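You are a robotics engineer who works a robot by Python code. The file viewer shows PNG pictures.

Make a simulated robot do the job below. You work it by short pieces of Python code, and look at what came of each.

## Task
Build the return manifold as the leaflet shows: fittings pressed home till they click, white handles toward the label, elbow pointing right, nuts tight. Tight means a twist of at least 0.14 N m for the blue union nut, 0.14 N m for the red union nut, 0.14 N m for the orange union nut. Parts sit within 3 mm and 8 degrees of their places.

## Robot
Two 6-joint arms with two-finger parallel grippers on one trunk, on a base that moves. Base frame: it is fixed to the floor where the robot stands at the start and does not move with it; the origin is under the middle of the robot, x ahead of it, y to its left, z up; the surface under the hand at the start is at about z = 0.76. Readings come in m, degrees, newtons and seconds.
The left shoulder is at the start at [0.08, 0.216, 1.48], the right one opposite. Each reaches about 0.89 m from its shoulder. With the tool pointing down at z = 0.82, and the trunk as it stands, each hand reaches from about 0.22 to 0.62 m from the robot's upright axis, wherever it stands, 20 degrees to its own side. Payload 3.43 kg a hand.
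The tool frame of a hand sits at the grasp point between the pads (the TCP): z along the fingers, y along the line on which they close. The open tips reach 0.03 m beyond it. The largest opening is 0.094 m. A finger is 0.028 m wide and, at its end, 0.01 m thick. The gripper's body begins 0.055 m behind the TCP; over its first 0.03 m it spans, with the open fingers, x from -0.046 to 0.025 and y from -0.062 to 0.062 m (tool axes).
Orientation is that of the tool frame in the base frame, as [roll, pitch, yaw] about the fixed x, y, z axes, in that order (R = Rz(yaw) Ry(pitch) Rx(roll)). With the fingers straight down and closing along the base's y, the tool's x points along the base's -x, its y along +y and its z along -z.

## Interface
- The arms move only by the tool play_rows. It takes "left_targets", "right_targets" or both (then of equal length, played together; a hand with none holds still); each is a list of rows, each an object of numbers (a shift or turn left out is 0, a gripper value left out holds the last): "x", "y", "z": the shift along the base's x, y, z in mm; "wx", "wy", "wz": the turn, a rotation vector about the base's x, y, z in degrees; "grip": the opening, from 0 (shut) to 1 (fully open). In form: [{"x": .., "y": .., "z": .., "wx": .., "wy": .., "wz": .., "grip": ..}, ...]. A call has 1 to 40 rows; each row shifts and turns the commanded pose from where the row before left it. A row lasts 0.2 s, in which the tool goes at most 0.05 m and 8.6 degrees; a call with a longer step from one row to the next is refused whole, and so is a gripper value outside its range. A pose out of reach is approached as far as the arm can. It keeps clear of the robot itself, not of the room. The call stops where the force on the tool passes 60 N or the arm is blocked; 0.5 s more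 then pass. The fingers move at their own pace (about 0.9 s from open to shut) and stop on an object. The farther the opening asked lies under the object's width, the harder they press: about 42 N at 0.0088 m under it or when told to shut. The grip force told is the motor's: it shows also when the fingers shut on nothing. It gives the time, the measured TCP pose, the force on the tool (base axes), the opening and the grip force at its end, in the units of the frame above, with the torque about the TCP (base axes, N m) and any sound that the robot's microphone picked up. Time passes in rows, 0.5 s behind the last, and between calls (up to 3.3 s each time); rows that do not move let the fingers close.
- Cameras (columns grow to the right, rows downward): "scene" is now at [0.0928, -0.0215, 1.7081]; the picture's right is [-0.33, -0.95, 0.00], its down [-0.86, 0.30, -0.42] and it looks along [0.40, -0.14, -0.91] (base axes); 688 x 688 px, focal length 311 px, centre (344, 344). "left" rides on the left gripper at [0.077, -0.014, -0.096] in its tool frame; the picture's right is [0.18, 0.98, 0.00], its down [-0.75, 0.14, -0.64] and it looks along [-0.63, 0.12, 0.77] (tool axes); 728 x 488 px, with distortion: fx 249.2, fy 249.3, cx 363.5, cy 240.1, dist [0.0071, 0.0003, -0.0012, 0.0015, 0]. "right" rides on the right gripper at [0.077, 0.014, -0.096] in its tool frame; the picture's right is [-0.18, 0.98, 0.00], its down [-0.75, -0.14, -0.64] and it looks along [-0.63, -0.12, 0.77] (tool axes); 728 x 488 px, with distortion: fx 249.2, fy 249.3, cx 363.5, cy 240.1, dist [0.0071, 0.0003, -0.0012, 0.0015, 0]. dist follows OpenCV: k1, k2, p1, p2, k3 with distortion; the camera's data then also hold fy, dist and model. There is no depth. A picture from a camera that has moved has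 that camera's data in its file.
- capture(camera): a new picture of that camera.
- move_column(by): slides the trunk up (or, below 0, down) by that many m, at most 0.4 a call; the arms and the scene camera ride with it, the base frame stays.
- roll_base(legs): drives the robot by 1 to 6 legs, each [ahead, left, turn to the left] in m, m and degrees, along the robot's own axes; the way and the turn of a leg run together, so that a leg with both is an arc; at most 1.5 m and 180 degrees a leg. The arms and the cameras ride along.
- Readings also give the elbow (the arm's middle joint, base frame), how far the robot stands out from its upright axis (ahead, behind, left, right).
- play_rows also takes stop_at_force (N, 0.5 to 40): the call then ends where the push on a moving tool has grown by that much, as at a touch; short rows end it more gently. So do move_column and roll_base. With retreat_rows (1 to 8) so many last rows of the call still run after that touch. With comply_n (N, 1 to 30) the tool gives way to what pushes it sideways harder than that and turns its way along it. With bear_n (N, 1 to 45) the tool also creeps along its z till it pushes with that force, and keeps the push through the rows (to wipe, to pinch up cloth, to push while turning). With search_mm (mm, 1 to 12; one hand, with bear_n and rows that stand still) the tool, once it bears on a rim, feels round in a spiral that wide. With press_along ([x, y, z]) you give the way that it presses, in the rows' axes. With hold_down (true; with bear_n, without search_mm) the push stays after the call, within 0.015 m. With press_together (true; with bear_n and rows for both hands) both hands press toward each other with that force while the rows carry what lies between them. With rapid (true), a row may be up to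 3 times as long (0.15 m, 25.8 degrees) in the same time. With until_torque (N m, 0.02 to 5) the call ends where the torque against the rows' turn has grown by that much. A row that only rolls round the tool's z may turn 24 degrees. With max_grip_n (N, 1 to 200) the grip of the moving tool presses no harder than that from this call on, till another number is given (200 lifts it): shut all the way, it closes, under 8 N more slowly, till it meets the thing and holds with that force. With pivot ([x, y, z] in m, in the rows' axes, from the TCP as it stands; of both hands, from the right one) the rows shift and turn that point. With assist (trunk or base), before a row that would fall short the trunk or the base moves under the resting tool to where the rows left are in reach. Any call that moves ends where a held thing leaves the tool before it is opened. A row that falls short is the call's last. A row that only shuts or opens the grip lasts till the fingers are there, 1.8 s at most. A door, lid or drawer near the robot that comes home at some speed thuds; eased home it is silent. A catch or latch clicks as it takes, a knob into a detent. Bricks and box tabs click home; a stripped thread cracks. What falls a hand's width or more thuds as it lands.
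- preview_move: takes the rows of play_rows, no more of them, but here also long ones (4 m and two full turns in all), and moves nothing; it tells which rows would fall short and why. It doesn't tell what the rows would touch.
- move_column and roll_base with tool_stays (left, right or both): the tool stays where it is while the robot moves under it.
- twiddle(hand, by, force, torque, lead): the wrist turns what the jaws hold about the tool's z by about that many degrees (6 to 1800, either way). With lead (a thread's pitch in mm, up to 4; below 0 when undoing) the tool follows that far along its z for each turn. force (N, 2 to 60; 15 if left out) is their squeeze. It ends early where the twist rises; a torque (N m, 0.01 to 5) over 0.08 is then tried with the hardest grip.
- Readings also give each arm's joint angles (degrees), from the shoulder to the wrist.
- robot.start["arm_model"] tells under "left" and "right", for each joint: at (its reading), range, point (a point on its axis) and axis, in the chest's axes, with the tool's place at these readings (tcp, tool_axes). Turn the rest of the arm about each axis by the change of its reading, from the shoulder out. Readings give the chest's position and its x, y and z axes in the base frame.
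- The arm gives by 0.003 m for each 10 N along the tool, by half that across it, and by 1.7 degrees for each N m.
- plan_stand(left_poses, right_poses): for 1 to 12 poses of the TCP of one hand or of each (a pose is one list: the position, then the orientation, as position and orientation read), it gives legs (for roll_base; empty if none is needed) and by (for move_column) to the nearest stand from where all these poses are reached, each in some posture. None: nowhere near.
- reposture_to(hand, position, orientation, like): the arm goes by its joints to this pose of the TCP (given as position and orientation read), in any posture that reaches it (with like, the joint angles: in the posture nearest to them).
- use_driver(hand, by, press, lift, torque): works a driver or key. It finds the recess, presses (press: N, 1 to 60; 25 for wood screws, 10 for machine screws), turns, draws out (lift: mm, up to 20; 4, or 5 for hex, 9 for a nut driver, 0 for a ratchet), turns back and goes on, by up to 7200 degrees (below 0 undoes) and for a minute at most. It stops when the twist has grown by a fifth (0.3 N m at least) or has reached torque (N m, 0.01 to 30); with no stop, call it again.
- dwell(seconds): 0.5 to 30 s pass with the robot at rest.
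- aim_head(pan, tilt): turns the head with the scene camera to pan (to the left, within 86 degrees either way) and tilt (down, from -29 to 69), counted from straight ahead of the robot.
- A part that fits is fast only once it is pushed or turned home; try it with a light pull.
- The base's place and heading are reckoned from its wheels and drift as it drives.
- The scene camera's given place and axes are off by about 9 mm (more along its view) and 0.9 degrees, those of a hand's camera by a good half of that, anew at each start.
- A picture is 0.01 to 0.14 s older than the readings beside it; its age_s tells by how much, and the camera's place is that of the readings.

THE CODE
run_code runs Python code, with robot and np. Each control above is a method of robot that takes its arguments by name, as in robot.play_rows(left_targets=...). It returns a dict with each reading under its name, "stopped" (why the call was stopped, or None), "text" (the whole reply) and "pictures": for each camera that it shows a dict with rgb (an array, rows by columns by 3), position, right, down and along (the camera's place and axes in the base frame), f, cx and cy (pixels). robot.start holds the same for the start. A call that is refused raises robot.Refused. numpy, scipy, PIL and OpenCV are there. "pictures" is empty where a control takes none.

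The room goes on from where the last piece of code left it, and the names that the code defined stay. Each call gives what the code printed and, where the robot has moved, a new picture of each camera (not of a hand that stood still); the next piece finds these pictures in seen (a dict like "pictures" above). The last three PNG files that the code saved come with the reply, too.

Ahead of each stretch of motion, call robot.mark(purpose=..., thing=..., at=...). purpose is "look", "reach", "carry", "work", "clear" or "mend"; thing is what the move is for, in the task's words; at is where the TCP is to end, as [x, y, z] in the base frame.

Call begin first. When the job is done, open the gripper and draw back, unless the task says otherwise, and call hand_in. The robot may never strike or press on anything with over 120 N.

Request:
begin()

```text
The code runs in /workdir/runs/start0.
clock: 0.0
left_position: [0.623, 0.1915, 1.1044]
left_orientation: [-179.9, 0.1, -180.0]
left_force: [0.4, -0.4, -0.2]
left_ft_torque: [-0.02, 0.04, 0.01]
left_opening: 0.0941
left_grip_force: 0.0
left_joint angles: [-2.6, 35.6, 0.0, 79.6, 0.0, -115.2, 2.6]
left_elbow: [0.3209, 0.2049, 1.207]
right_position: [0.4425, -0.2154, 1.0069]
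right_orientation: [-179.9, 0.1, -179.9]
right_force: [0.1, 0.8, -0.4]
right_ft_torque: [0.04, 0.01, -0.01]
right_opening: 0.0939
right_grip_force: 0.0
right_joint angles: [0.0, 3.1, 0.0, 110.4, -0.1, -113.5, -0.1]
right_elbow: [0.1378, -0.2187, 1.1177]
trunk travel left (down, up): [-0.811, 0.029]
robot x, y, heading: [0.0006, -0.0007, -0.3]
stands out: [0.67, 0.332, 0.304, 0.305]
chest position: [0.0, 0.001, 1.4795]
chest axes: [[1.0, 0.0, -0.0002], [0.0, 1.0, 0.0], [0.0002, 0.0, 1.0]]
head pan, tilt: [-19.0, 65.1]
at 0 s; pictures: scene, right, left
```

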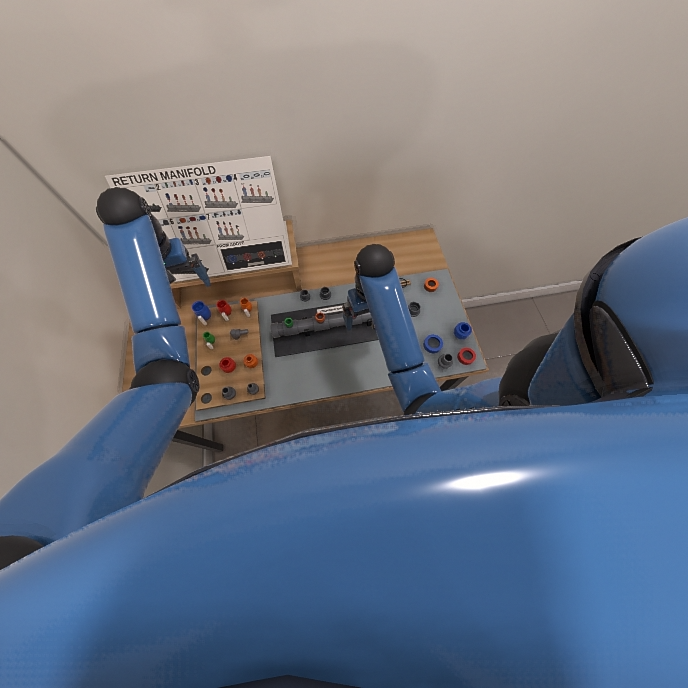

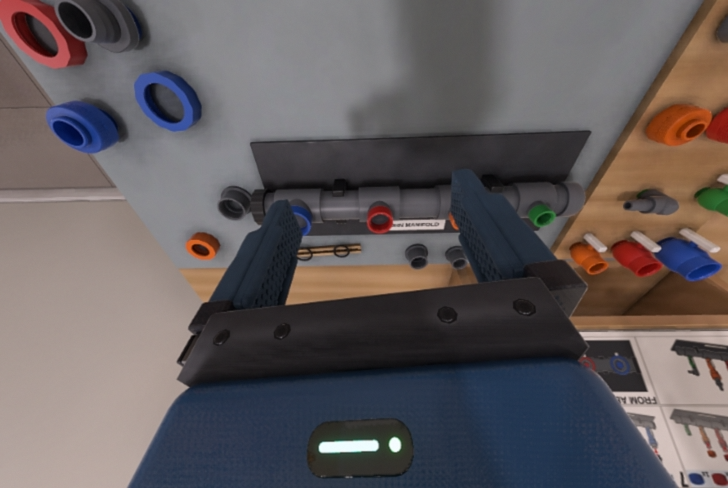

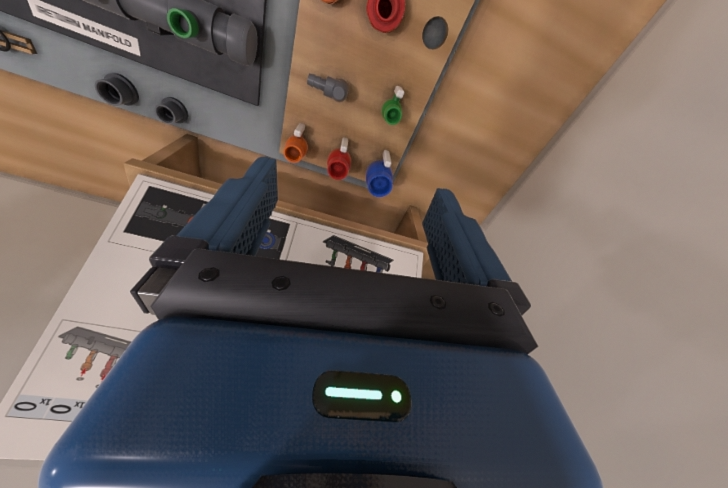

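```python
from PIL import Image
import cv2
print(robot.start.keys())
for k,v in robot.start['pictures'].items():
    print(k,{a:(b if a!='rgb' else b.shape) for a,b in v.items()})
print(robot.start['arm_model'])
def crop(img,box,s,name):
    im=Image.fromarray(img).crop(box); im=im.resize((int(im.width*s),int(im.height*s)),Image.LANCZOS); im.save(name); return im
sc=robot.start['pictures']['scene']['rgb']
crop(sc,(95,145,305,295),6,'a.png')
crop(sc,(175,260,495,425),4.5,'b.png')
```

```text
dict_keys(['stopped', 'text', 'clock', 'left_position', 'left_orientation', 'left_force', 'left_ft_torque', 'left_opening', 'left_grip_force', 'left_joint angles', 'left_elbow', 'right_position', 'right_orientation', 'right_force', 'right_ft_torque', 'right_opening', 'right_grip_force', 'right_joint angles', 'right_elbow', 'trunk travel left (down, up)', 'robot x, y, heading', 'stands out', 'chest position', 'chest axes', 'head pan, tilt', 'pictures', 'arm_model'])
scene {'position': array([ 0.0928, -0.0215,  1.7081]), 'right': array([-3.264e-01, -9.452e-01,  1.000e-04]), 'down': array([-0.8572,  0.2959, -0.4215]), 'along': array([ 0.3984, -0.1377, -0.9068]), 'f': 311.0, 'cx': 344.0, 'cy': 344.0, 'age_s': 0.03, 'rgb': (688, 688, 3)}
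right {'position': array([ 0.3662, -0.2031,  1.1031]), 'right': array([ 0.1825,  0.9832, -0.0014]), 'down': array([ 0.7533, -0.1389,  0.6429]), 'along': array([ 0.6319, -0.1184, -0.766 ]), 'f': 249.2, 'cx': 363.5, 'cy': 240.1, 'fy': 249.3, 'dist': array([ 0.0071,  0.0003, -0.0012,  0.0015,  0.    ]), 'model': 'radial', 'age_s': 0.035, 'rgb': (488, 728, 3)}
left {'position': array([0.5466, 0.1776, 1.1994]), 'right': array([-0.184 ,  0.9829, -0.0015]), 'down': array([0.7528, 0.1419, 0.6427]), 'along': array([ 0.6319,  0.1171, -0.7661]), 'f': 249.2, 'cx': 363.5, 'cy': 240.1, 'fy': 249.3, 'dist': array([ 0.0071,  0.0003, -0.0012,  0.0015,  0.    ]), 'model': 'radial', 'age_s': 0.046, 'rgb': (488, 728, 3)}
{'left': {'at': [-2.56, 35.65, 0.0, 79.6, 0.0, -115.17, 2.56], 'range': [[-107.0, 107.0], [-66.0, 124.0], [0.0, 0.0], [2.0, 147.0], [-164.0, 164.0], [-115.0, 115.0], [-172.0, 172.0]], 'point': [[0.0796, 0.2156, 0.1021], [0.0796, 0.2156, 0.0002], [0.143, 0.2128, -0.0881], [0.3208, 0.2049, -0.2727], [0.4283, 0.2001, -0.2628], [0.6234, 0.1913, -0.1706], [0.6236, 0.1913, -0.2406]], 'axis': [[-0.0002, 0.0, 1.0], [-0.0447, -0.999, 0.0], [0.0, 0.0, 0.0], [-0.0447, -0.999, 0.0], [-0.9034, 0.0404, -0.4268], [-0.0446, -0.999, 0.0], [-0.0017, 0.0, 1.0]], 'slides': [False, False, False, False, False, False, False], 'tcp': [0.6238, 0.1913, -0.3756], 'tool_axes': [[-1.0, 0.0, -0.0017], [0.0, 1.0, 0.0], [0.0017, 0.0, -1.0]]}, 'right': {'at': [0.02, 3.12, 0.0, 110.42, -0.06, -113.46, -0.14], 'range': [[-107.0, 107.0], [-66.0, 124.0], [0.0, 0.0], [2.0, 147.0], [-164.0, 164.0], [-115.0, 115.0], [-172.0, 172.0]], 'point': [[0.0796, -0.2156, 0.1021], [0.0796, -0.2156, 0.0002], [0.0856, -0.2156, -0.1083], [0.1364, -0.2156, -0.3596], [0.2443, -0.2157, -0.353], [0.4423, -0.2157, -0.2667], [0.4424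, -0.2158, -0.3367]], 'axis': [[0.0002, 0.0, -1.0], [-0.0003, -1.0, 0.0], [0.0, 0.0, 0.0], [-0.0003, -1.0, 0.0], [0.9167, -0.0003, 0.3996], [-0.0007, -1.0, 0.0009], [0.0016, -0.0009, -1.0]], 'slides': [False, False, False, False, False, False, False], 'tcp': [0.4426, -0.2159, -0.4717], 'tool_axes': [[-1.0, -0.0017, -0.0016], [-0.0017, 1.0, -0.0009], [0.0016, -0.0009, -1.0]]}}
at 0 s; pictures: a.png, b.png
```

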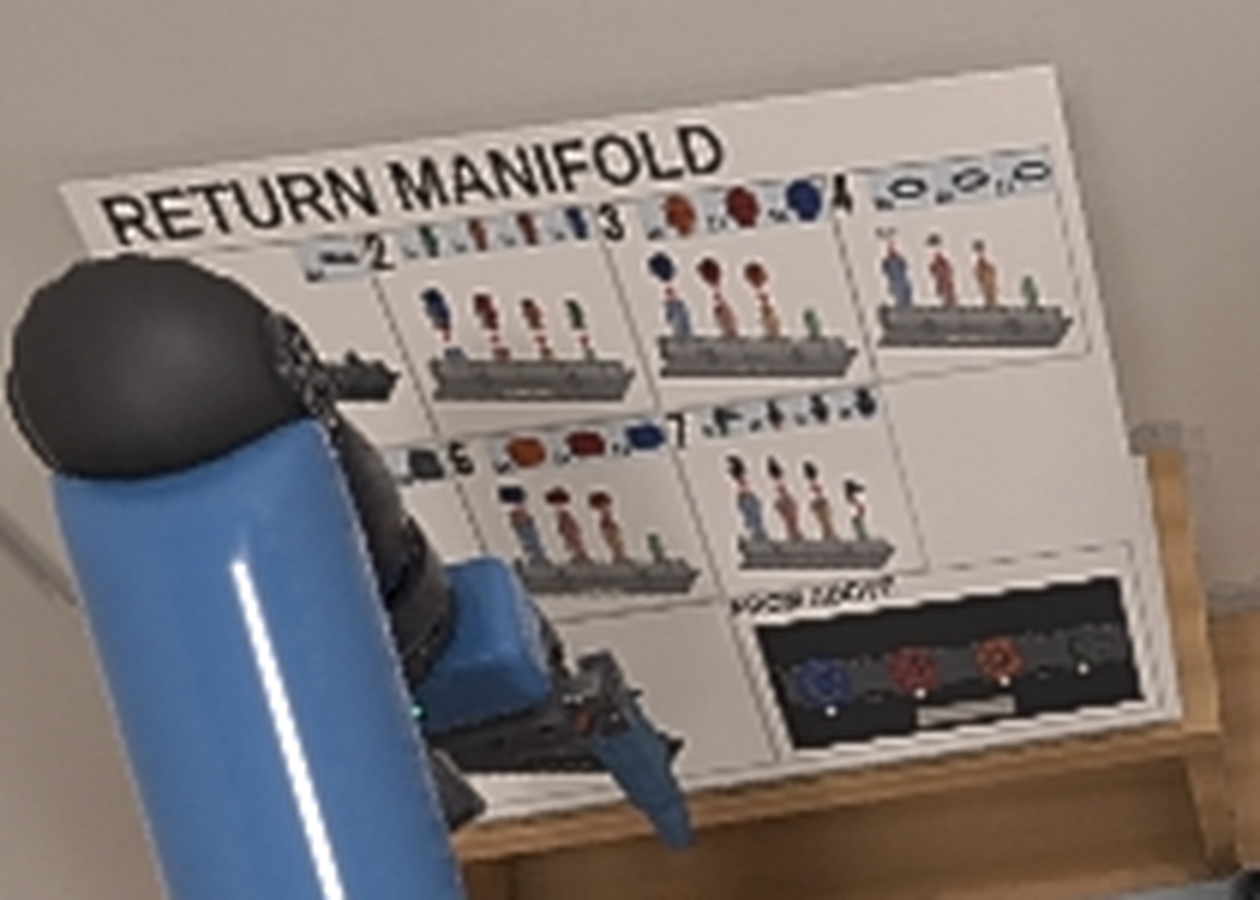

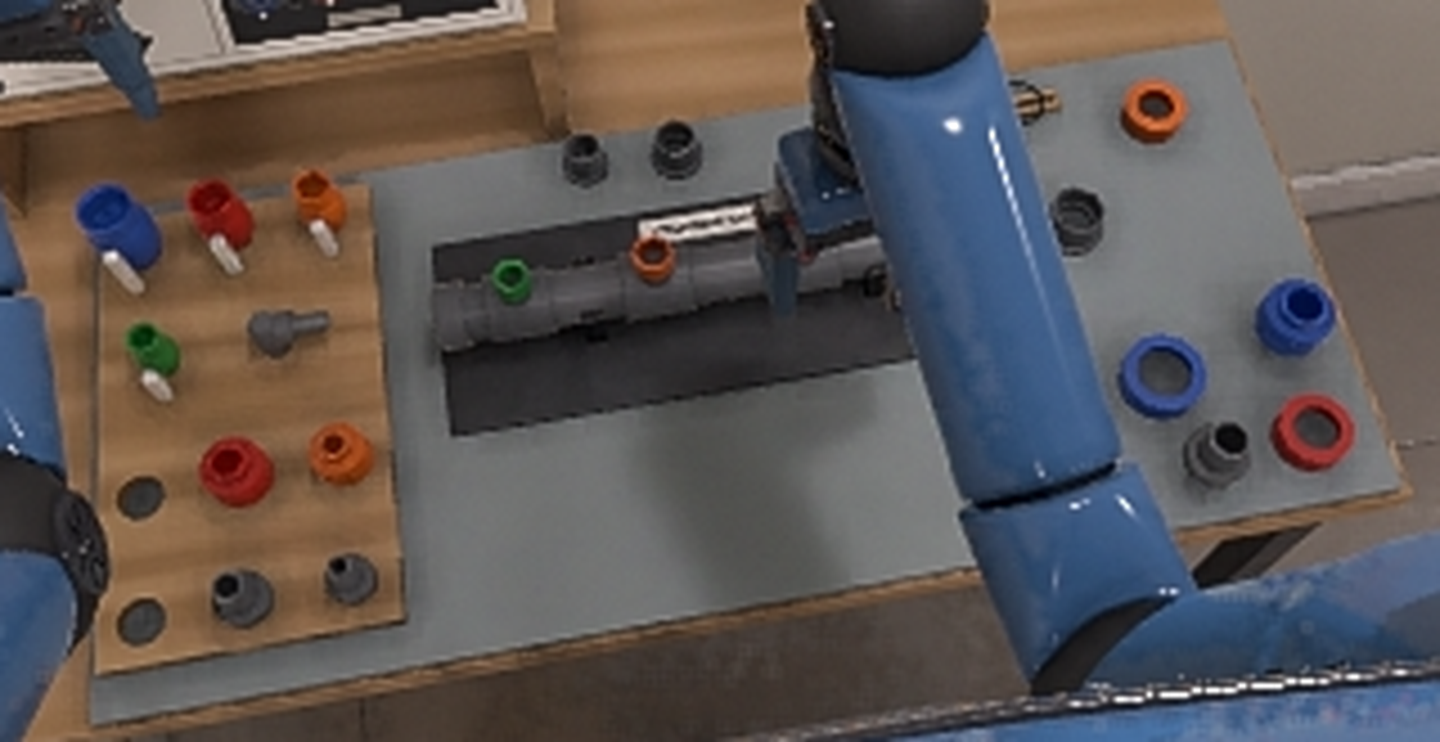

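```python
R0=robot.start['pictures']['right']['rgb']; L0=robot.start['pictures']['left']['rgb']
def crop(img,box,s,name,rot=0):
    im=Image.fromarray(img).crop(box); im=im.resize((int(im.width*s),int(im.height*s)),Image.LANCZOS)
    if rot: im=im.rotate(rot,expand=True)
    im.save(name); return im
crop(R0,(0,0,400,300),3.5,'a.png')
crop(R0,(364,60,728,488),3,'b.png')
crop(L0,(0,0,500,488),2.6,'c.png',180)
```

```text
at 0 s; pictures: a.png, b.png, c.png
```

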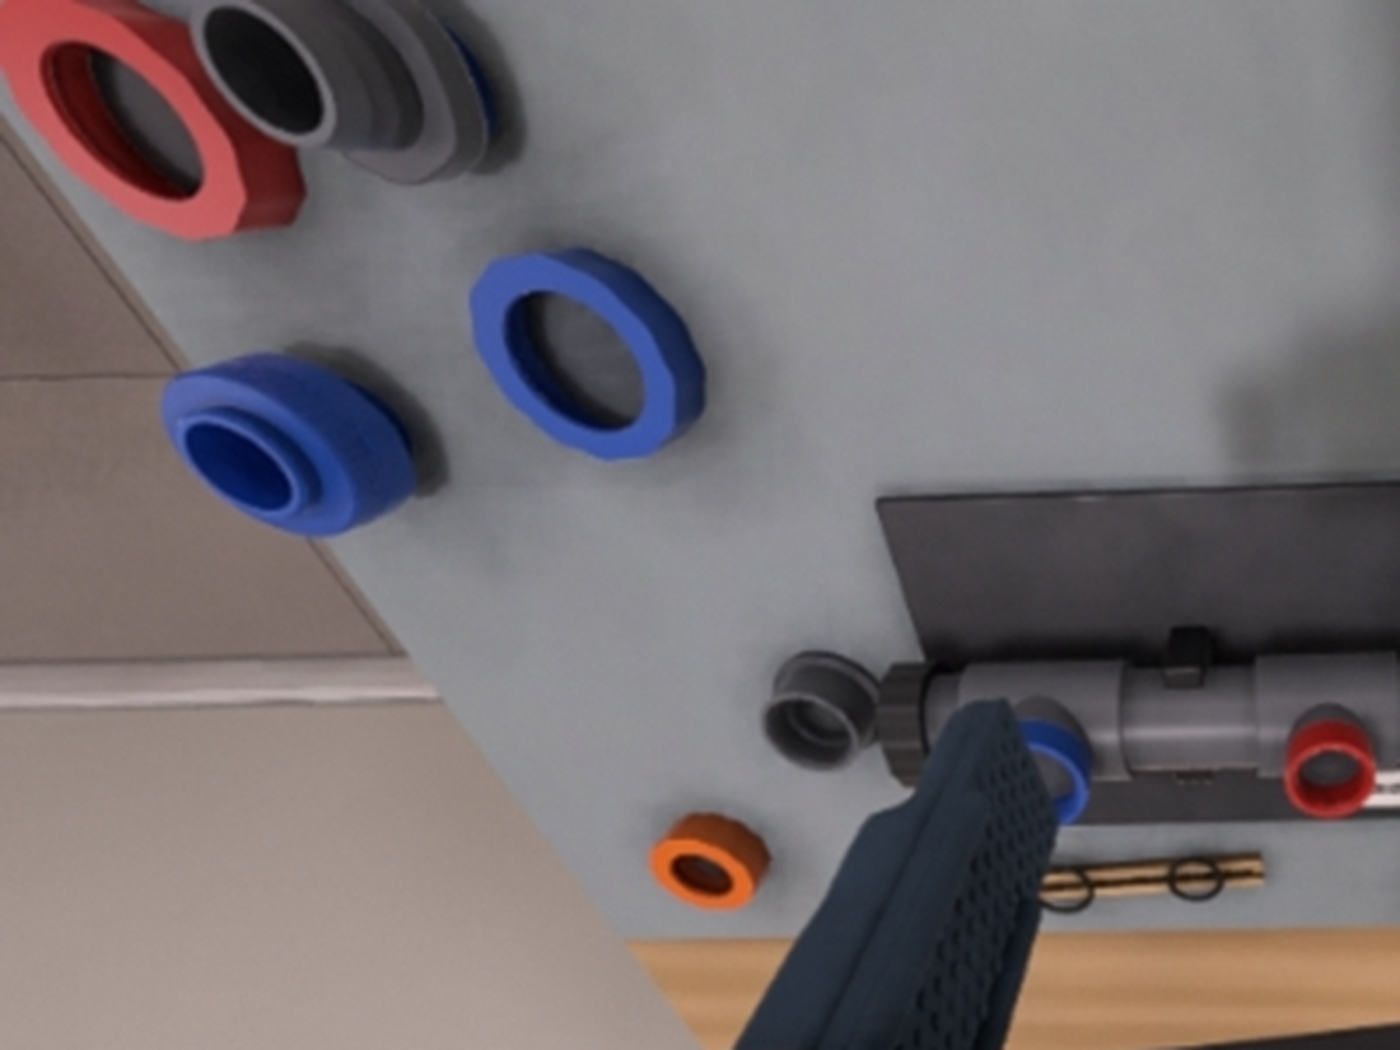

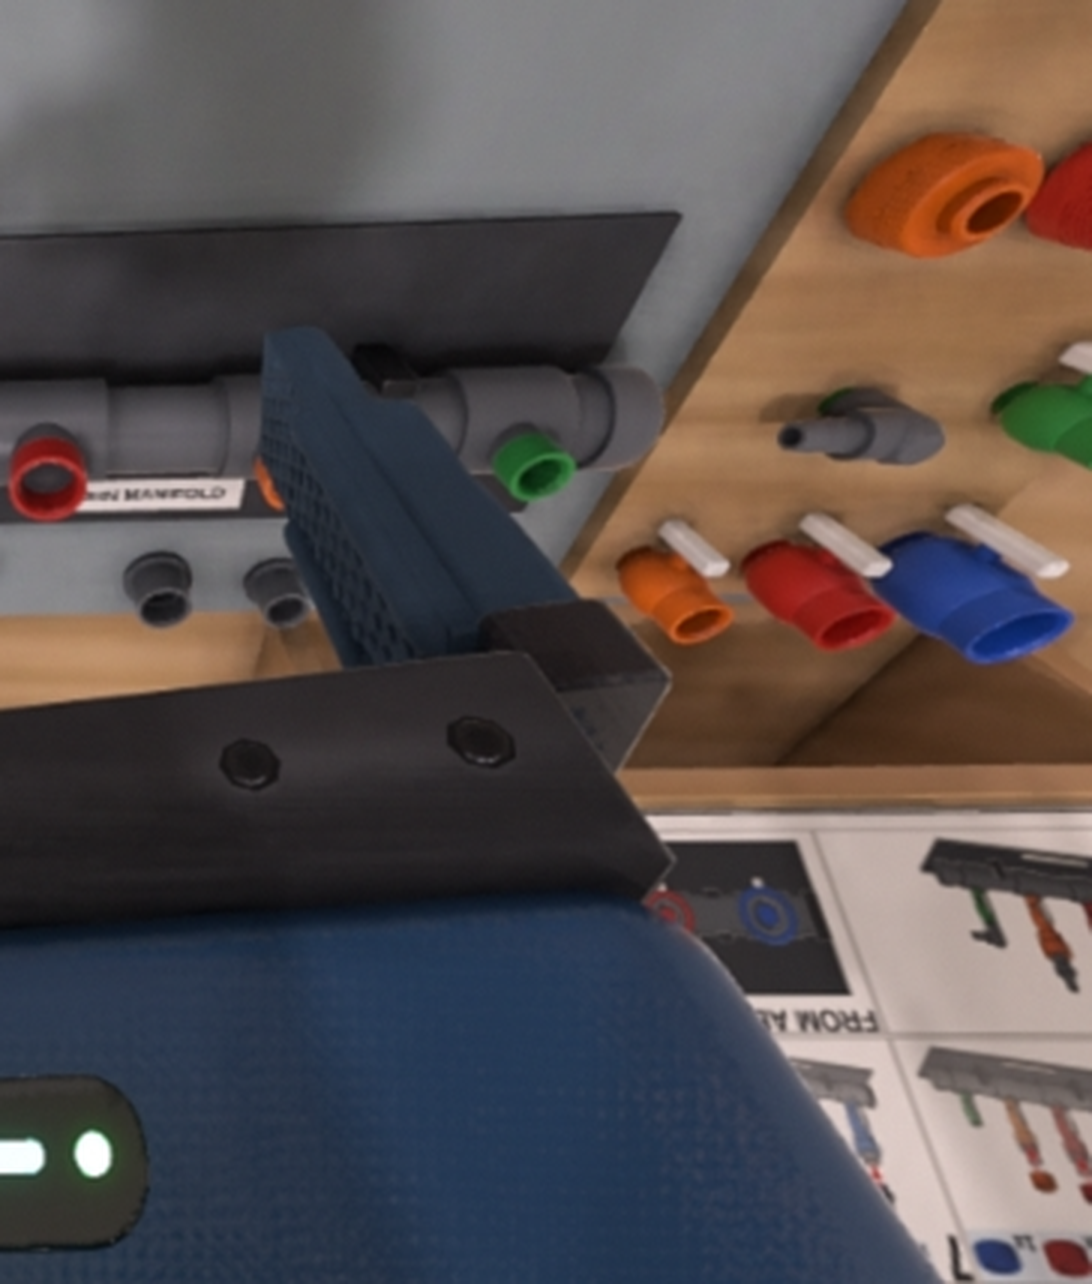

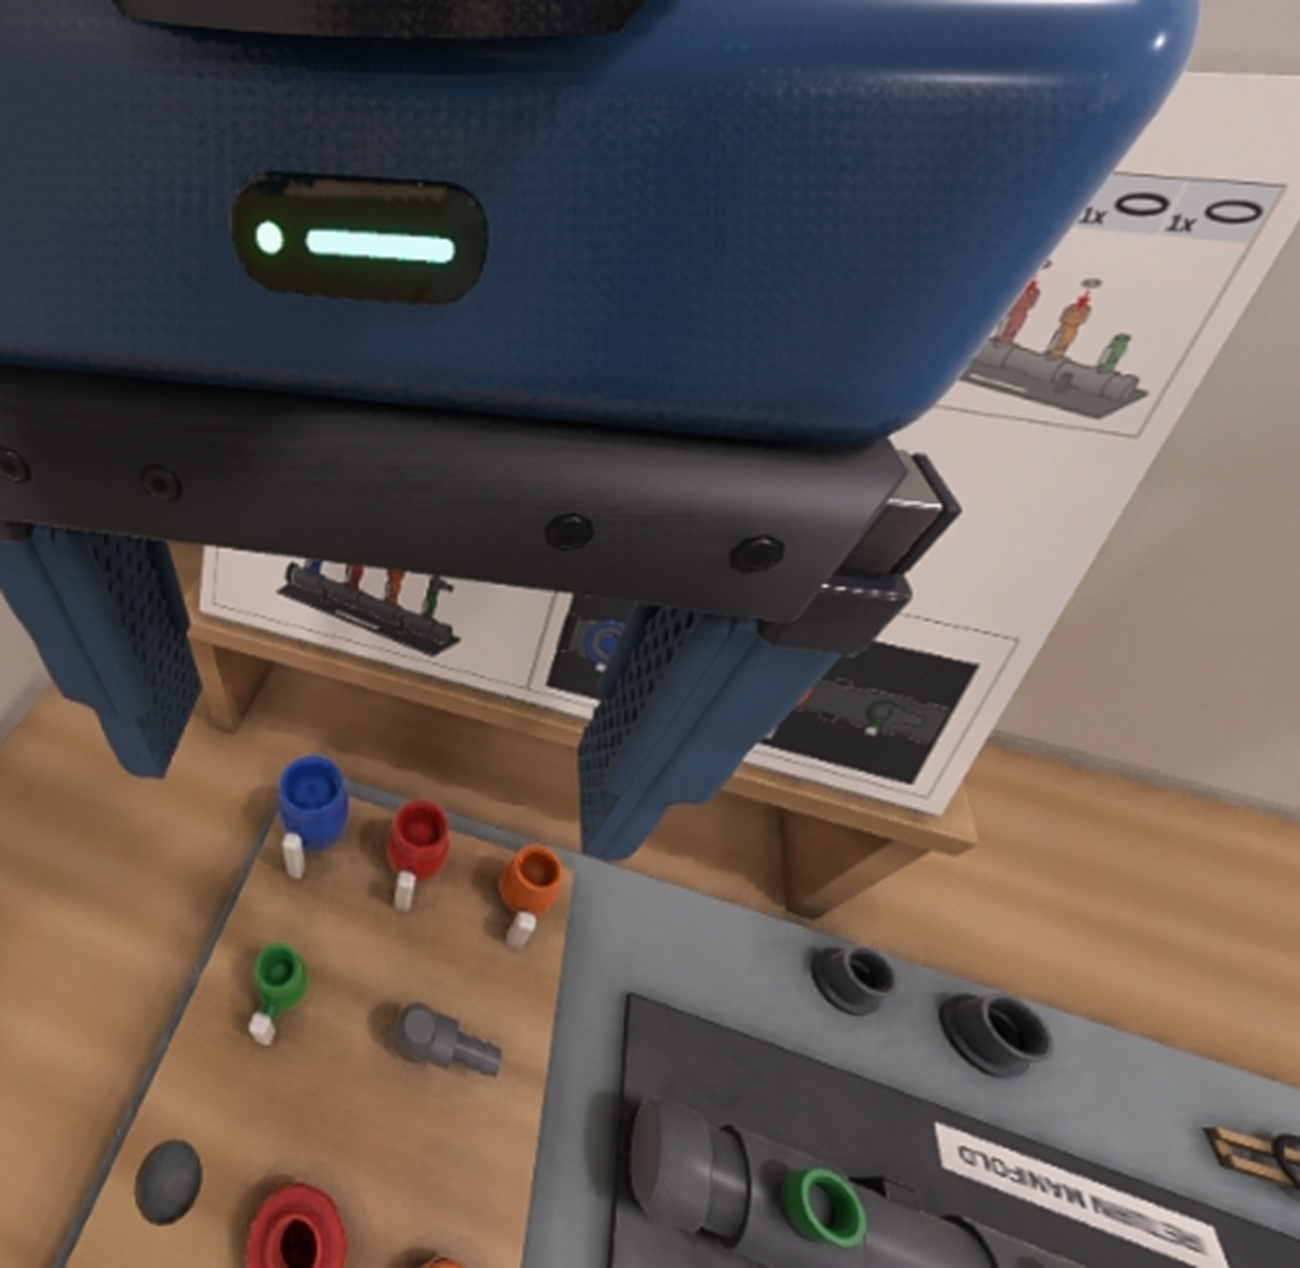

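```python
from scipy.spatial.transform import Rotation as Rot
from scipy.optimize import least_squares
def Kd(c):
    K=np.array([[c['f'],0,c['cx']],[0,c.get('fy',c['f']),c['cy']],[0,0,1.]]); d=np.array(c.get('dist',np.zeros(5)),float); return K,d
def Rc(c):
    M=np.array([c['right'],c['down'],c['along']],float); u,s,vt=np.linalg.svd(M); return u@vt
def proj(c,P):
    P=np.atleast_2d(np.array(P,float)); K,d=Kd(c); q=(P-np.array(c['position']))@Rc(c).T
    x=q[:,0]/q[:,2]; y=q[:,1]/q[:,2]; r2=x*x+y*y
    k=1+d[0]*r2+d[1]*r2*r2+d[4]*r2**3
    xd=x*k+2*d[2]*x*y+d[3]*(r2+2*x*x); yd=y*k+d[2]*(r2+2*y*y)+2*d[3]*x*y
    return np.stack([K[0,0]*xd+K[0,2],K[1,1]*yd+K[1,2]],1)
def ray(c,uv):
    K,d=Kd(c); p=cv2.undistortPoints(np.array(uv,float).reshape(-1,1,2),K,d).reshape(-1,2)
    v=np.c_[p,np.ones(len(p))]@Rc(c); v/=np.linalg.norm(v,axis=1)[:,None]; return v
def onz(c,uv,z):
    v=ray(c,uv); o=np.array(c['position']); t=(z-o[2])/v[:,2]; r=o+v*t[:,None]; return r if len(r)>1 else r[0]
def tri(obs):
    A=np.zeros((3,3)); b=np.zeros(3)
    for c,uv in obs:
        v=ray(c,uv)[0]; M=np.eye(3)-np.outer(v,v); A+=M; b+=M@np.array(c['position'])
    P=np.linalg.solve(A,b); return P,[np.round(proj(c,P)[0]-np.array(uv),1).tolist() for c,uv in obs]
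np.set_printoptions(precision=4,suppress=True,linewidth=160)
S0=robot.start['pictures']['scene'];CR0=robot.start['pictures']['right'];CL0=robot.start['pictures']['left']
def sb(x,y): return (175+x/4.5-.5,260+y/4.5-.5)
def ra(x,y): return (x/3.5-.5,y/3.5-.5)
def rb(x,y): return (364+x/3-.5,60+y/3-.5)
def lc(x,y): return (500-x/2.6-.5,488-y/2.6-.5)
pts={
'port green':[(S0,sb(511,273)),(CR0,rb(541,473)),(CL0,lc(833,1211))],
'port red':[(CR0,rb(48,486))],
'valve blue top':[(S0,sb(105,206)),(CR0,rb(1017,634)),(CL0,lc(311,787))],
'valve red top':[(S0,sb(210,198)),(CR0,rb(856,625)),(CL0,lc(421,826))],
'valve orange top':[(S0,sb(313,186)),(CR0,rb(701,623)),(CL0,lc(538,867))],
'valve green top':[(S0,sb(143,337)),(CL0,lc(279,965))],
'union orange':[(S0,sb(333,443)),(CR0,rb(995,211))],
'union red':[(S0,sb(227,460)),(CL0,lc(298,1241))],
'tail s':[(S0,sb(583,149)),(CR0,rb(286,609)),(CL0,lc(869,970))],
'tail m':[(S0,sb(676,137)),(CR0,rb(165,607)),(CL0,lc(1017,1027))],
'tail l':[(S0,sb(1078,208)),(CR0,ra(812,730))],
'nut o':[(S0,sb(1156,104)),(CR0,ra(703,873))],
'nut b':[(S0,sb(1163,371)),(CR0,ra(573,360))],
'nut r':[(S0,sb(1316,426)),(CR0,ra(122,120))],
'union b':[(S0,sb(1304,299)),(CR0,ra(237,467))],
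'barb b':[(S0,sb(1231,438)),(CR0,ra(263,70))],
'plate NL':[(S0,sb(451,436)),(CR0,rb(682,213))],
'plate FL':[(S0,sb(432,244)),(CL0,lc(628,994))],
}
for k,o in pts.items():
    if len(o)>1: print(k,*tri(o))
```

```text
port green [ 0.5852 -0.0143  0.8548] [[2.2, 4.5], [4.9, 5.6], [0.3, 10.2]]
valve blue top [0.7333 0.2406 0.8498] [[3.7, 4.5], [3.7, 4.1], [1.4, 7.5]]
valve red top [0.7223 0.1716 0.8429] [[3.2, 4.2], [3.4, 4.4], [1.4, 6.7]]
valve orange top [0.7124 0.1015 0.8379] [[2.7, 4.1], [3.3, 4.0], [0.9, 6.8]]
valve green top [0.6137 0.2248 0.8914] [[0.6, -0.4], [1.8, -0.3]]
union orange [0.5263 0.1379 0.8154] [[0.8, 2.8], [-1.5, 8.8]]
union red [0.5278 0.1972 0.8558] [[0.6, -0.4], [2.0, -0.5]]
tail s [ 0.7042 -0.0941  0.8007] [[2.1, 4.3], [2.5, 3.6], [0.3, 7.2]]
tail m [ 0.6891 -0.1633  0.8022] [[1.8, 4.7], [2.2, 3.9], [-0.1, 7.9]]
tail l [ 0.5407 -0.4345  0.7919] [[1.1, 3.3], [2.6, 7.8]]
nut o [ 0.6218 -0.5482  0.7703] [[1.8, 2.7], [3.9, 5.5]]
nut b [ 0.3891 -0.4141  0.8287] [[-1.0, 2.2], [-3.0, 7.0]]
nut r [ 0.3215 -0.5027  0.8125] [[-1.0, 2.4], [-3.0, 8.5]]
union b [ 0.4006 -0.5292  0.835 ] [[-0.4, 3.5], [-0.2, 10.9]]
barb b [ 0.3245 -0.4267  0.8481] [[-1.1, 1.9], [-4.0, 7.4]]
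plate NL [0.5261 0.0638 0.7701] [[1.0, 2.7], [-0.2, 7.8]]
plate FL [0.6578 0.0425 0.8195] [[-1.0, 2.6], [-4.8, 4.7]]
at 0 s; pictures: none, as the robot has not moved
```

```python
def sa(x,y): return (95+x/6-.5,145+y/6-.5)
print('BR',*tri([(S0,sa(1181,718)),(CL0,lc(943,815))]))
print('above TR',*tri([(S0,sa(1118,577)),(CL0,lc(978,664))]))
print('above BR',*tri([(S0,sa(1143,700)),(CL0,lc(913,783))]))
print('above BL',*tri([(S0,sa(793,750)),(CL0,lc(547,685)),(CR0,rb(797,841))]))
print('p4 TR',*tri([(S0,sa(1050,148)),(CL0,lc(1284,186))]))
print('p4 BR',*tri([(S0,sa(1089,352)),(CL0,lc(1139,435))]))
AM=robot.start['arm_model']
def fk(hand,q):
    m=AM[hand]; R=np.eye(3); t=np.zeros(3); pts=[]
    for i in range(7):
        p=np.array(m['point'][i]); pts.append(R@p+t)
        a=np.array(m['axis'][i]); 
        if np.linalg.norm(a)<.5: continue
        Ri=Rot.from_rotvec(a/np.linalg.norm(a)*np.radians(q[i]-m['at'][i])).as_matrix()
        t=R@(p-Ri@p)+t; R=R@Ri
    return R@np.array(m['tcp'])+t, R@np.array(m['tool_axes']).T, pts
print(fk('left',AM['left']['at']))
import inspect
print([a for a in dir(robot) if not a.startswith('_')])
```

```text
BR [ 0.7385 -0.0713  0.9238] [[0.4, 4.1], [-3.7, 9.6]]
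above TR [ 0.7836 -0.0629  0.9819] [[1.4, 4.6], [-2.3, 11.6]]
above BR [ 0.7474 -0.0553  0.9335] [[0.6, 4.2], [-3.5, 10.0]]
above BL [0.7839 0.1162 0.9181] [[3.6, 4.6], [2.4, 8.5], [2.5, 3.7]]
p4 TR [ 0.8885 -0.0933  1.1359] [[3.9, 4.9], [1.9, 16.7]]
p4 BR [ 0.8397 -0.083   1.0659] [[3.0, 5.1], [-0.0, 15.1]]
(array([ 0.6238,  0.1913, -0.3756]), array([[-1.    ,  0.    ,  0.0017],
       [ 0.    ,  1.    ,  0.    ],
       [-0.0017,  0.    , -1.    ]]), [array([0.0796, 0.2156, 0.1021]), array([0.0796, 0.2156, 0.0002]), array([ 0.143 ,  0.2128, -0.0881]), array([ 0.3208,  0.2049, -0.2727]), array([ 0.4283,  0.2001, -0.2628]), array([ 0.6234,  0.1913, -0.1706]), array([ 0.6236,  0.1913, -0.2406])])
['Refused', 'start']
at 0 s; pictures: none, as the robot has not moved
```

```python
pts.update({'BR':[(S0,sa(1181,718)),(CL0,lc(943,815))],'aTR':[(S0,sa(1118,577)),(CL0,lc(978,664))],'aBR':[(S0,sa(1143,700)),(CL0,lc(913,783))],
'aBL':[(S0,sa(793,750)),(CL0,lc(547,685)),(CR0,rb(797,841))],'p4TR':[(S0,sa(1050,148)),(CL0,lc(1284,186))],'p4BR':[(S0,sa(1089,352)),(CL0,lc(1139,435))]})
def corr(c,p):
    # p: rotvec(3,deg) and shift (3,mm) in camera axes
    R=Rc(c); Rn=Rot.from_rotvec(np.radians(p[:3])).as_matrix().T@R
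    d=dict(c); d['position']=np.array(c['position'])+R.T@np.array(p[3:6])/1000; d['right'],d['down'],d['along']=Rn; return d
names=[k for k in pts if len(pts[k])>1]
cams=[S0,CR0,CL0]; idx={id(c):i for i,c in enumerate(cams)}
def res(x):
    cs=[corr(c,x[6*i:6*i+6]) for i,c in enumerate(cams)]; P=x[18:].reshape(-1,3); r=[]
    for n,p in zip(names,P):
        for c,uv in pts[n]: r+=list((proj(cs[idx[id(c)]],p)[0]-uv)/0.6)
    r+=list(x[:3]/.7)+list(x[3:6]/7)+list(x[6:9]/.4)+list(x[9:12]/4)+list(x[12:15]/.4)+list(x[15:18]/4)
    return np.array(r)
x0=np.r_[np.zeros(18),np.concatenate([tri(pts[n])[0] for n in names])]
s=least_squares(res,x0,x_scale=np.r_[np.ones(18),np.full(len(x0)-18,.003)])
print(s.x[:18].reshape(3,6),s.cost)
cs=[corr(c,s.x[6*i:6*i+6]) for i,c in enumerate(cams)]
for n,p in zip(names,s.x[18:].reshape(-1,3)): print(n,p,[np.round(proj(cs[idx[id(c)]],p)[0]-uv,1).tolist() for c,uv in pts[n]])
```

```text
[[-0.8647  0.4683  0.1735  2.9358  4.6868  6.2457]
 [ 0.0375 -0.1013 -0.1171 -1.3852 -1.019  -0.0206]
 [-0.0927  0.0347 -0.0905  1.5744  3.6792 -1.0044]] 8.104550522258931
port green [ 0.5808 -0.0179  0.8449] [[0.1, 0.6], [0.1, -0.1], [-0.2, 0.3]]
valve blue top [0.7301 0.2394 0.8409] [[0.1, 0.5], [0.1, -0.1], [-0.2, 0.3]]
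valve red top [0.7196 0.1702 0.8338] [[-0.2, 0.0], [-0.1, 0.4], [0.2, -0.3]]
valve orange top [0.71   0.0996 0.8287] [[-0.4, -0.2], [-0.1, 0.0], [-0.0, -0.2]]
valve green top [0.6332 0.2361 0.8199] [[0.3, -0.2], [0.2, -0.0]]
union orange [0.5139 0.1302 0.8148] [[-0.0, -0.1], [-0.0, -0.0]]
union red [0.5284 0.2    0.8093] [[0.5, -0.3], [0.2, -0.0]]
tail s [ 0.7015 -0.098   0.7913] [[-0.2, -0.3], [-0.0, -0.1], [-0.0, -0.0]]
tail m [ 0.6858 -0.1676  0.7928] [[-0.3, 0.2], [-0.1, -0.0], [-0.1, 0.1]]
tail l [ 0.5304 -0.4393  0.7833] [[0.1, 0.2], [0.0, 0.1]]
nut o [ 0.6002 -0.5396  0.7793] [[-0.1, -0.1], [-0.0, -0.0]]
nut b [ 0.3854 -0.4384  0.7885] [[0.1, -0.2], [0.0, -0.1]]
nut r [ 0.3114 -0.5226  0.7861] [[0.0, -0.0], [0.0, -0.0]]
union b [ 0.3922 -0.5451  0.8145] [[-0.0, 0.7], [-0.0, 0.2]]
barb b [ 0.3151 -0.4463  0.819 ] [[0.1, -0.2], [0.0, -0.1]]
plate NL [0.5136 0.0575 0.7696] [[-0.1, -0.2], [-0.0, -0.1]]
plate FL [0.6681 0.0335 0.7703] [[-0.2, 0.6], [-0.2, 0.2]]
BR [ 0.7428 -0.0816  0.9021] [[-0.0, -0.3], [0.0, -0.1]]
aTR [ 0.7852 -0.0702  0.9671] [[-0.1, -0.3], [0.0, -0.1]]
aBR [ 0.7521 -0.0651  0.9121] [[-0.0, -0.2], [0.0, -0.1]]
aBL [0.7792 0.1131 0.9121] [[0.3, -0.1], [0.1, 0.0], [0.0, -0.0]]
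p4TR [ 0.8784 -0.0937  1.1301] [[-0.0, -0.0], [-0.0, -0.0]]
p4BR [ 0.8345 -0.0863  1.0577] [[0.1, 0.2], [0.0, 0.1]]
at 0 s; pictures: none, as the robot has not moved
```

```python
cS,cR,cL=cs
for n,c,uv,z in [('port o',cS,sb(653,254),.845),('port r',cR,ra(1330,776),.845),('port b',cR,ra(1040,780),.845),
 ('plate NR',cR,ra(878,500),.77),('mat NL',cS,sb(90,724),.762),('mat NR',cS,sb(1400,490),.762),('mat FR',cS,sb(1226,42),.762),
 ('tray NL',cS,sb(96,672),.78),('tray NR',cS,sb(405,620),.78),('tray FR',cS,sb(370,186),.78),
 ('barb r',cS,sb(226,583),.81),('barb o',cS,sb(340,566),.81),('elbow',cS,sb(264,328),.81),('oring s',cR,ra(1196,878),.772),('oring m',cR,ra(1065,889),.772),
 ('leaf TL',cS,sa(60,185),1.17),('leaf TR',cS,sa(1053,65),1.17)]:
    print(n,onz(c,uv,z))
def warp(c,O,U,V,w,h,img=None):
    j,i=np.meshgrid(np.arange(w),np.arange(h)); P=np.array(O)+j[...,None]*np.array(U)+i[...,None]*np.array(V)
    uv=proj(c,P.reshape(-1,3)).reshape(h,w,2).astype(np.float32)
    bad=((P-np.array(c['position']))@Rc(c)[2])<0.01; uv[bad]=-1
    return cv2.remap(c['rgb'] if img is None else img,uv[...,0],uv[...,1],cv2.INTER_CUBIC)
W=warp(cS,[0.95,0.4,0.78],[0,-.0008,0],[-.0008,0,0],1350,950)
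for x in np.arange(0.2,0.96,.1):
    r=int((0.95-x)/.0008); cv2.line(W,(0,r),(1350,r),(255,255,0),1); cv2.putText(W,'%.1f'%x,(2,r-2),0,.5,(255,255,0))
for y in np.arange(-.6,.41,.1):
    r=int((0.4-y)/.0008); cv2.line(W,(r,0),(r,950),(255,255,0),1); cv2.putText(W,'%.1f'%y,(r+2,12),0,.5,(255,255,0))
Image.fromarray(W).save('a.png')
crop(sc,(140,380,560,500),3.3,'b.png')
```

```text
port o [ 0.565  -0.1155  0.845 ]
port r [ 0.5501 -0.219   0.845 ]
port b [ 0.533  -0.3231  0.845 ]
plate NR [ 0.4483 -0.3721  0.77  ]
mat NL [0.3957 0.3331 0.762 ]
mat NR [ 0.2535 -0.5684  0.762 ]
mat FR [ 0.6461 -0.6312  0.762 ]
tray NL [0.4225 0.3175 0.78  ]
tray NR [0.3895 0.1181 0.78  ]
tray FR [0.7291 0.0642 0.78  ]
barb r [0.4423 0.2179 0.81  ]
barb o [0.4291 0.1453 0.81  ]
elbow [0.6179 0.1583 0.81  ]
oring s [ 0.6537 -0.2998  0.772 ]
oring m [ 0.6491 -0.3686  0.772 ]
leaf TL [0.9324 0.2977 1.17  ]
leaf TR [ 0.8733 -0.1025  1.17  ]
at 0 s; pictures: a.png, b.png
```

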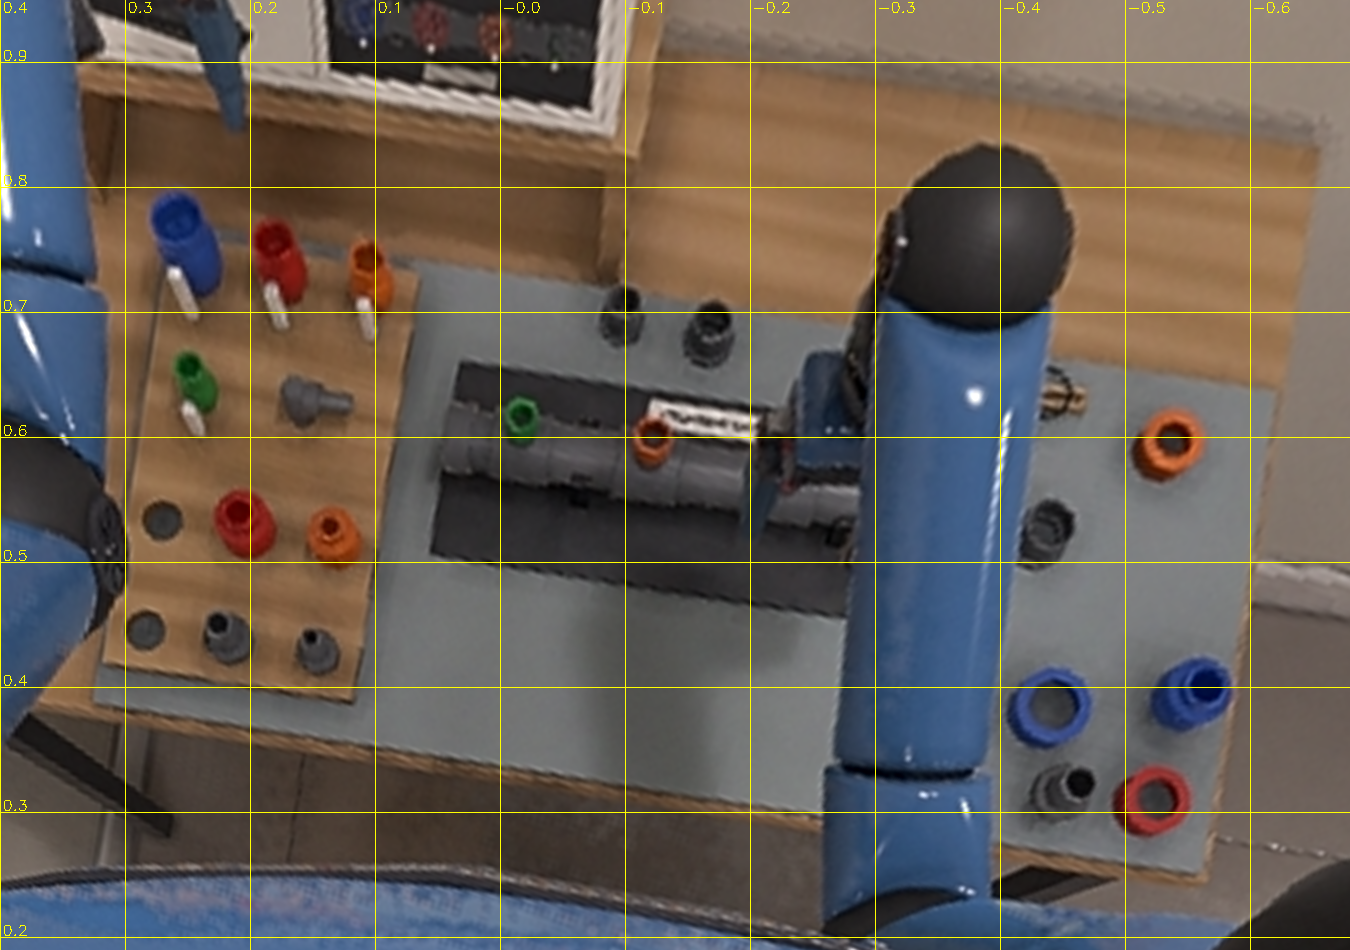

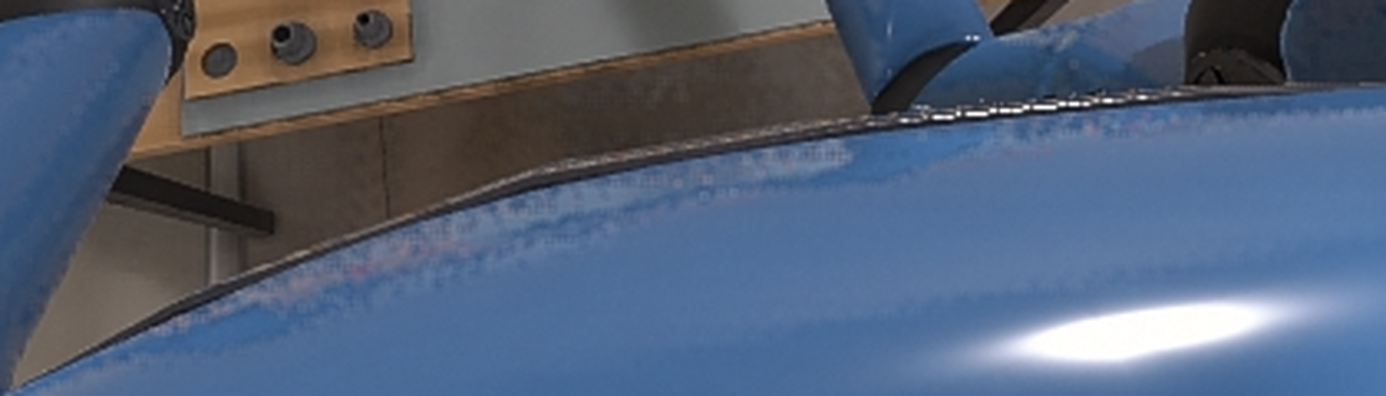

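```python
TH=np.radians(-9.0)
U=np.array([np.cos(TH),np.sin(TH),0]); V=np.array([-np.sin(TH),np.cos(TH),0]); Z=np.array([0,0,1.])
def T2B(u,v,z): return u*U+v*V+z*Z
def B2T(p): p=np.array(p); return np.array([p@U,p@V,p[2]])
L1=np.hypot(0.3208-0.0796,np.hypot(0.2049-0.2156,0.2729)); L2=np.linalg.norm(np.array([0.6234,0.1913,-0.1706])-[0.3208,0.2049,-0.2727]); print(L1,L2)
def arm(hand,stand,zs,p):
    u0,v0,h=stand; h=np.radians(h); s=1 if hand=='L' else -1
    sh=np.array([u0+0.0796*np.cos(h)-s*0.2156*np.sin(h), v0+0.0796*np.sin(h)+s*0.2156*np.cos(h)])
    d=np.array(p[:2])-sh; r=np.hypot(*d); dz=p[2]+0.205-zs; D=np.hypot(r,dz)
    if D>L1+L2-0.002: return None
    el=np.degrees(np.pi-np.arccos((L1**2+L2**2-D*D)/(2*L1*L2)))
    fa=np.degrees(np.arctan2(dz,r)+np.arccos((L2**2+D*D-L1**2)/(2*L2*D)))
    return dict(az=np.degrees(np.arctan2(d[1],d[0])-h),D=D,el=el,fa=fa)
PG,PO,PR,PB=(0.577,0.073),(0.577,-0.026),(0.577,-0.13),(0.577,-0.236)
stages={'valves':[('L',(.684,.35,.83)),('L',(.684,.21,.82)),('L',(.589,.332,.81)),('L',(.589,.332,.94)),('L',(*PG,.88)),('L',(*PG,.94)),('L',(*PB,.89)),('L',(*PB,.96)),('L',(.64,.1,.99))],
'unions':[('L',(.49,.28,.82)),('L',(.487,.21,.82)),('L',(.49,.21,.98)),('L',(*PO,.93)),('L',(*PO,.99)),('L',(*PR,.99)),('R',(.472,-.477,.82)),('R',(*PB,1.0)),('R',(.5,-.4,1.0))],
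'rings':[('R',(.693,-.194,.795)),('R',(.70,-.33,.795)),('R',(*PO,.95)),('R',(*PB,1.0))],
'tails':[('R',(.708,.013,.80)),('R',(.704,-.059,.80)),('R',(.593,-.351,.80)),('R',(*PB,1.02))],
'nuts':[('R',(.677,-.44,.80)),('R',(.449,-.373,.80)),('R',(.389,-.468,.80)),('R',(*PB,1.04)),('R',(*PR,1.04)),('R',(*PO,.95))],
'barbs':[('L',(.586,.253,.81)),('L',(.403,.284,.81)),('L',(.40,.21,.81)),('L',(*PO,1.05)),('L',(*PR,1.05)),('L',(*PG,.96)),('R',(.381,-.392,.82)),('R',(*PB,1.06))]}
for stand in [(0,0,9),(0.05,-0.03,0),(0.07,-0.03,0),(0.09,-0.03,0),(0.11,-0.03,0),(0.07,-0.06,0),(0.07,-0.03,-5)]:
    print(stand,end=': ')
    for k,ps in stages.items():
        ok=[zs for zs in np.arange(1.15,1.511,.01) if all((a:=arm(h,stand,zs,p)) and a['D']<0.665 and a['fa']<23.5 and a['el']<140 for h,p in ps)]
        print(k,(round(min(ok),2),round(max(ok),2)) if ok else None,end='; ')
    print()
def rpy(psi,pitch=0):
    R=Rot.from_euler('z',psi,degrees=True)*Rot.from_euler('y',-pitch,degrees=True)*Rot.from_euler('xyz',[180,0,180],degrees=True)
    return R
def pose(p,psi,pitch=0): return list(map(float,p))+list(map(float,rpy(psi,pitch).as_euler('xyz',degrees=True)))
r=robot.plan_stand(left_poses=[pose(T2B(.684,.35,.83),-9),pose(T2B(*PB,.9),171),pose(T2B(*PG,.94),171)],right_poses=[pose(T2B(.708,.013,.80),-9),pose(T2B(.677,-.44,.80),-9),pose(T2B(.381,-.392,.82),-9)])
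print(r)
```

```text
0.3643711569265602 0.31965001173158114
(0, 0, 9): valves None; unions None; rings None; tails None; nuts None; barbs None; 
(0.05, -0.03, 0): valves None; unions (np.float64(1.43), np.float64(1.51)); rings None; tails None; nuts None; barbs (np.float64(1.47), np.float64(1.49)); 
(0.07, -0.03, 0): valves (np.float64(1.37), np.float64(1.38)); unions (np.float64(1.44), np.float64(1.51)); rings None; tails None; nuts None; barbs (np.float64(1.48), np.float64(1.51)); 
(0.09, -0.03, 0): valves (np.float64(1.39), np.float64(1.4)); unions (np.float64(1.44), np.float64(1.51)); rings None; tails None; nuts None; barbs (np.float64(1.49), np.float64(1.51)); 
(0.11, -0.03, 0): valves (np.float64(1.4), np.float64(1.43)); unions (np.float64(1.44), np.float64(1.51)); rings None; tails None; nuts None; barbs (np.float64(1.49), np.float64(1.51)); 
(0.07, -0.06, 0): valves None; unions (np.float64(1.44), np.float64(1.51)); rings None; tails None; nuts None; barbs (np.float64(1.48), np.float64(1.5)); 
(0.07, -0.03, -5): valves (np.float64(1.39), np.float64(1.41)); unions (np.float64(1.43), np.float64(1.51)); rings None; tails None; nuts None; barbs (np.float64(1.47), np.float64(1.51)); 
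{'stopped': None, 'text': 'legs: None\nby: None', 'legs': None, 'by': None, 'pictures': {}}
at 0 s; pictures: scene
```

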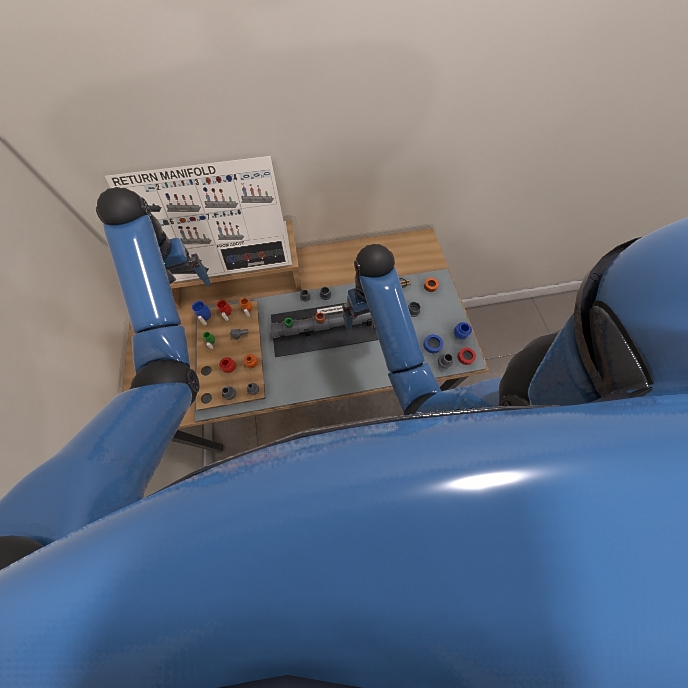

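```python
def ps(l=None,r=None):
    kw={}
    if l: kw['left_poses']=l
    if r: kw['right_poses']=r
    o=robot.plan_stand(**kw); return o['text'].replace('\n',' | ')
print(ps([pose(T2B(.684,.35,.83),-9)]))
print(ps([pose(T2B(*PB,.9),171)]))
print(ps([pose(T2B(.684,.35,.83),-9),pose(T2B(*PB,.9),171)]))
print(ps([pose(T2B(.684,.35,.83),-9),pose(T2B(*PB,.9),171),pose(T2B(*PG,.94),171)]))
print(ps(None,[pose(T2B(.708,.013,.80),-9),pose(T2B(.677,-.44,.80),-9),pose(T2B(.381,-.392,.82),-9)]))
print(ps([pose(T2B(.85,.2,.83),-9)]))
print(ps([pose(T2B(.90,.2,.83),-9)]))
print(ps([pose(T2B(.95,.2,.83),-9)]))
print(ps([pose(T2B(.85,.2,1.0),-9)],[pose(T2B(.85,-.2,1.0),-9)]))
print(ps([pose(T2B(.9,.2,1.0),-9)],[pose(T2B(.9,-.2,1.0),-9)]))
print(ps([pose(T2B(.8,.2,.8),-9),pose(T2B(.8,.2,1.1),-9)],[pose(T2B(.8,-.2,.8),-9)]))
```

```text
legs: [[0.15, 0.0, 0.0]] | by: -0.2
legs: [[0.15, -0.225, 0.0]] | by: -0.1
legs: [[0.15, -0.075, 0.0], [0.0, 0.0, -30.0]] | by: -0.1
legs: [[0.15, -0.075, 0.0], [0.0, 0.0, -30.0]] | by: 0.0
legs: [[0.225, 0.15, 0.0]] | by: -0.2
legs: [[0.15, 0.0, 0.0], [0.0, 0.0, -60.0]] | by: -0.2
legs: [[0.225, 0.225, 0.0], [0.0, 0.0, -90.0]] | by: -0.2
legs: [[0.15, 0.0, 0.0], [0.0, 0.0, -60.0]] | by: -0.3
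legs: [[0.225, 0.075, 0.0], [0.0, 0.0, -15.0]] | by: -0.1
legs: None | by: None
legs: None | by: None
at 0 s; pictures: scene
```

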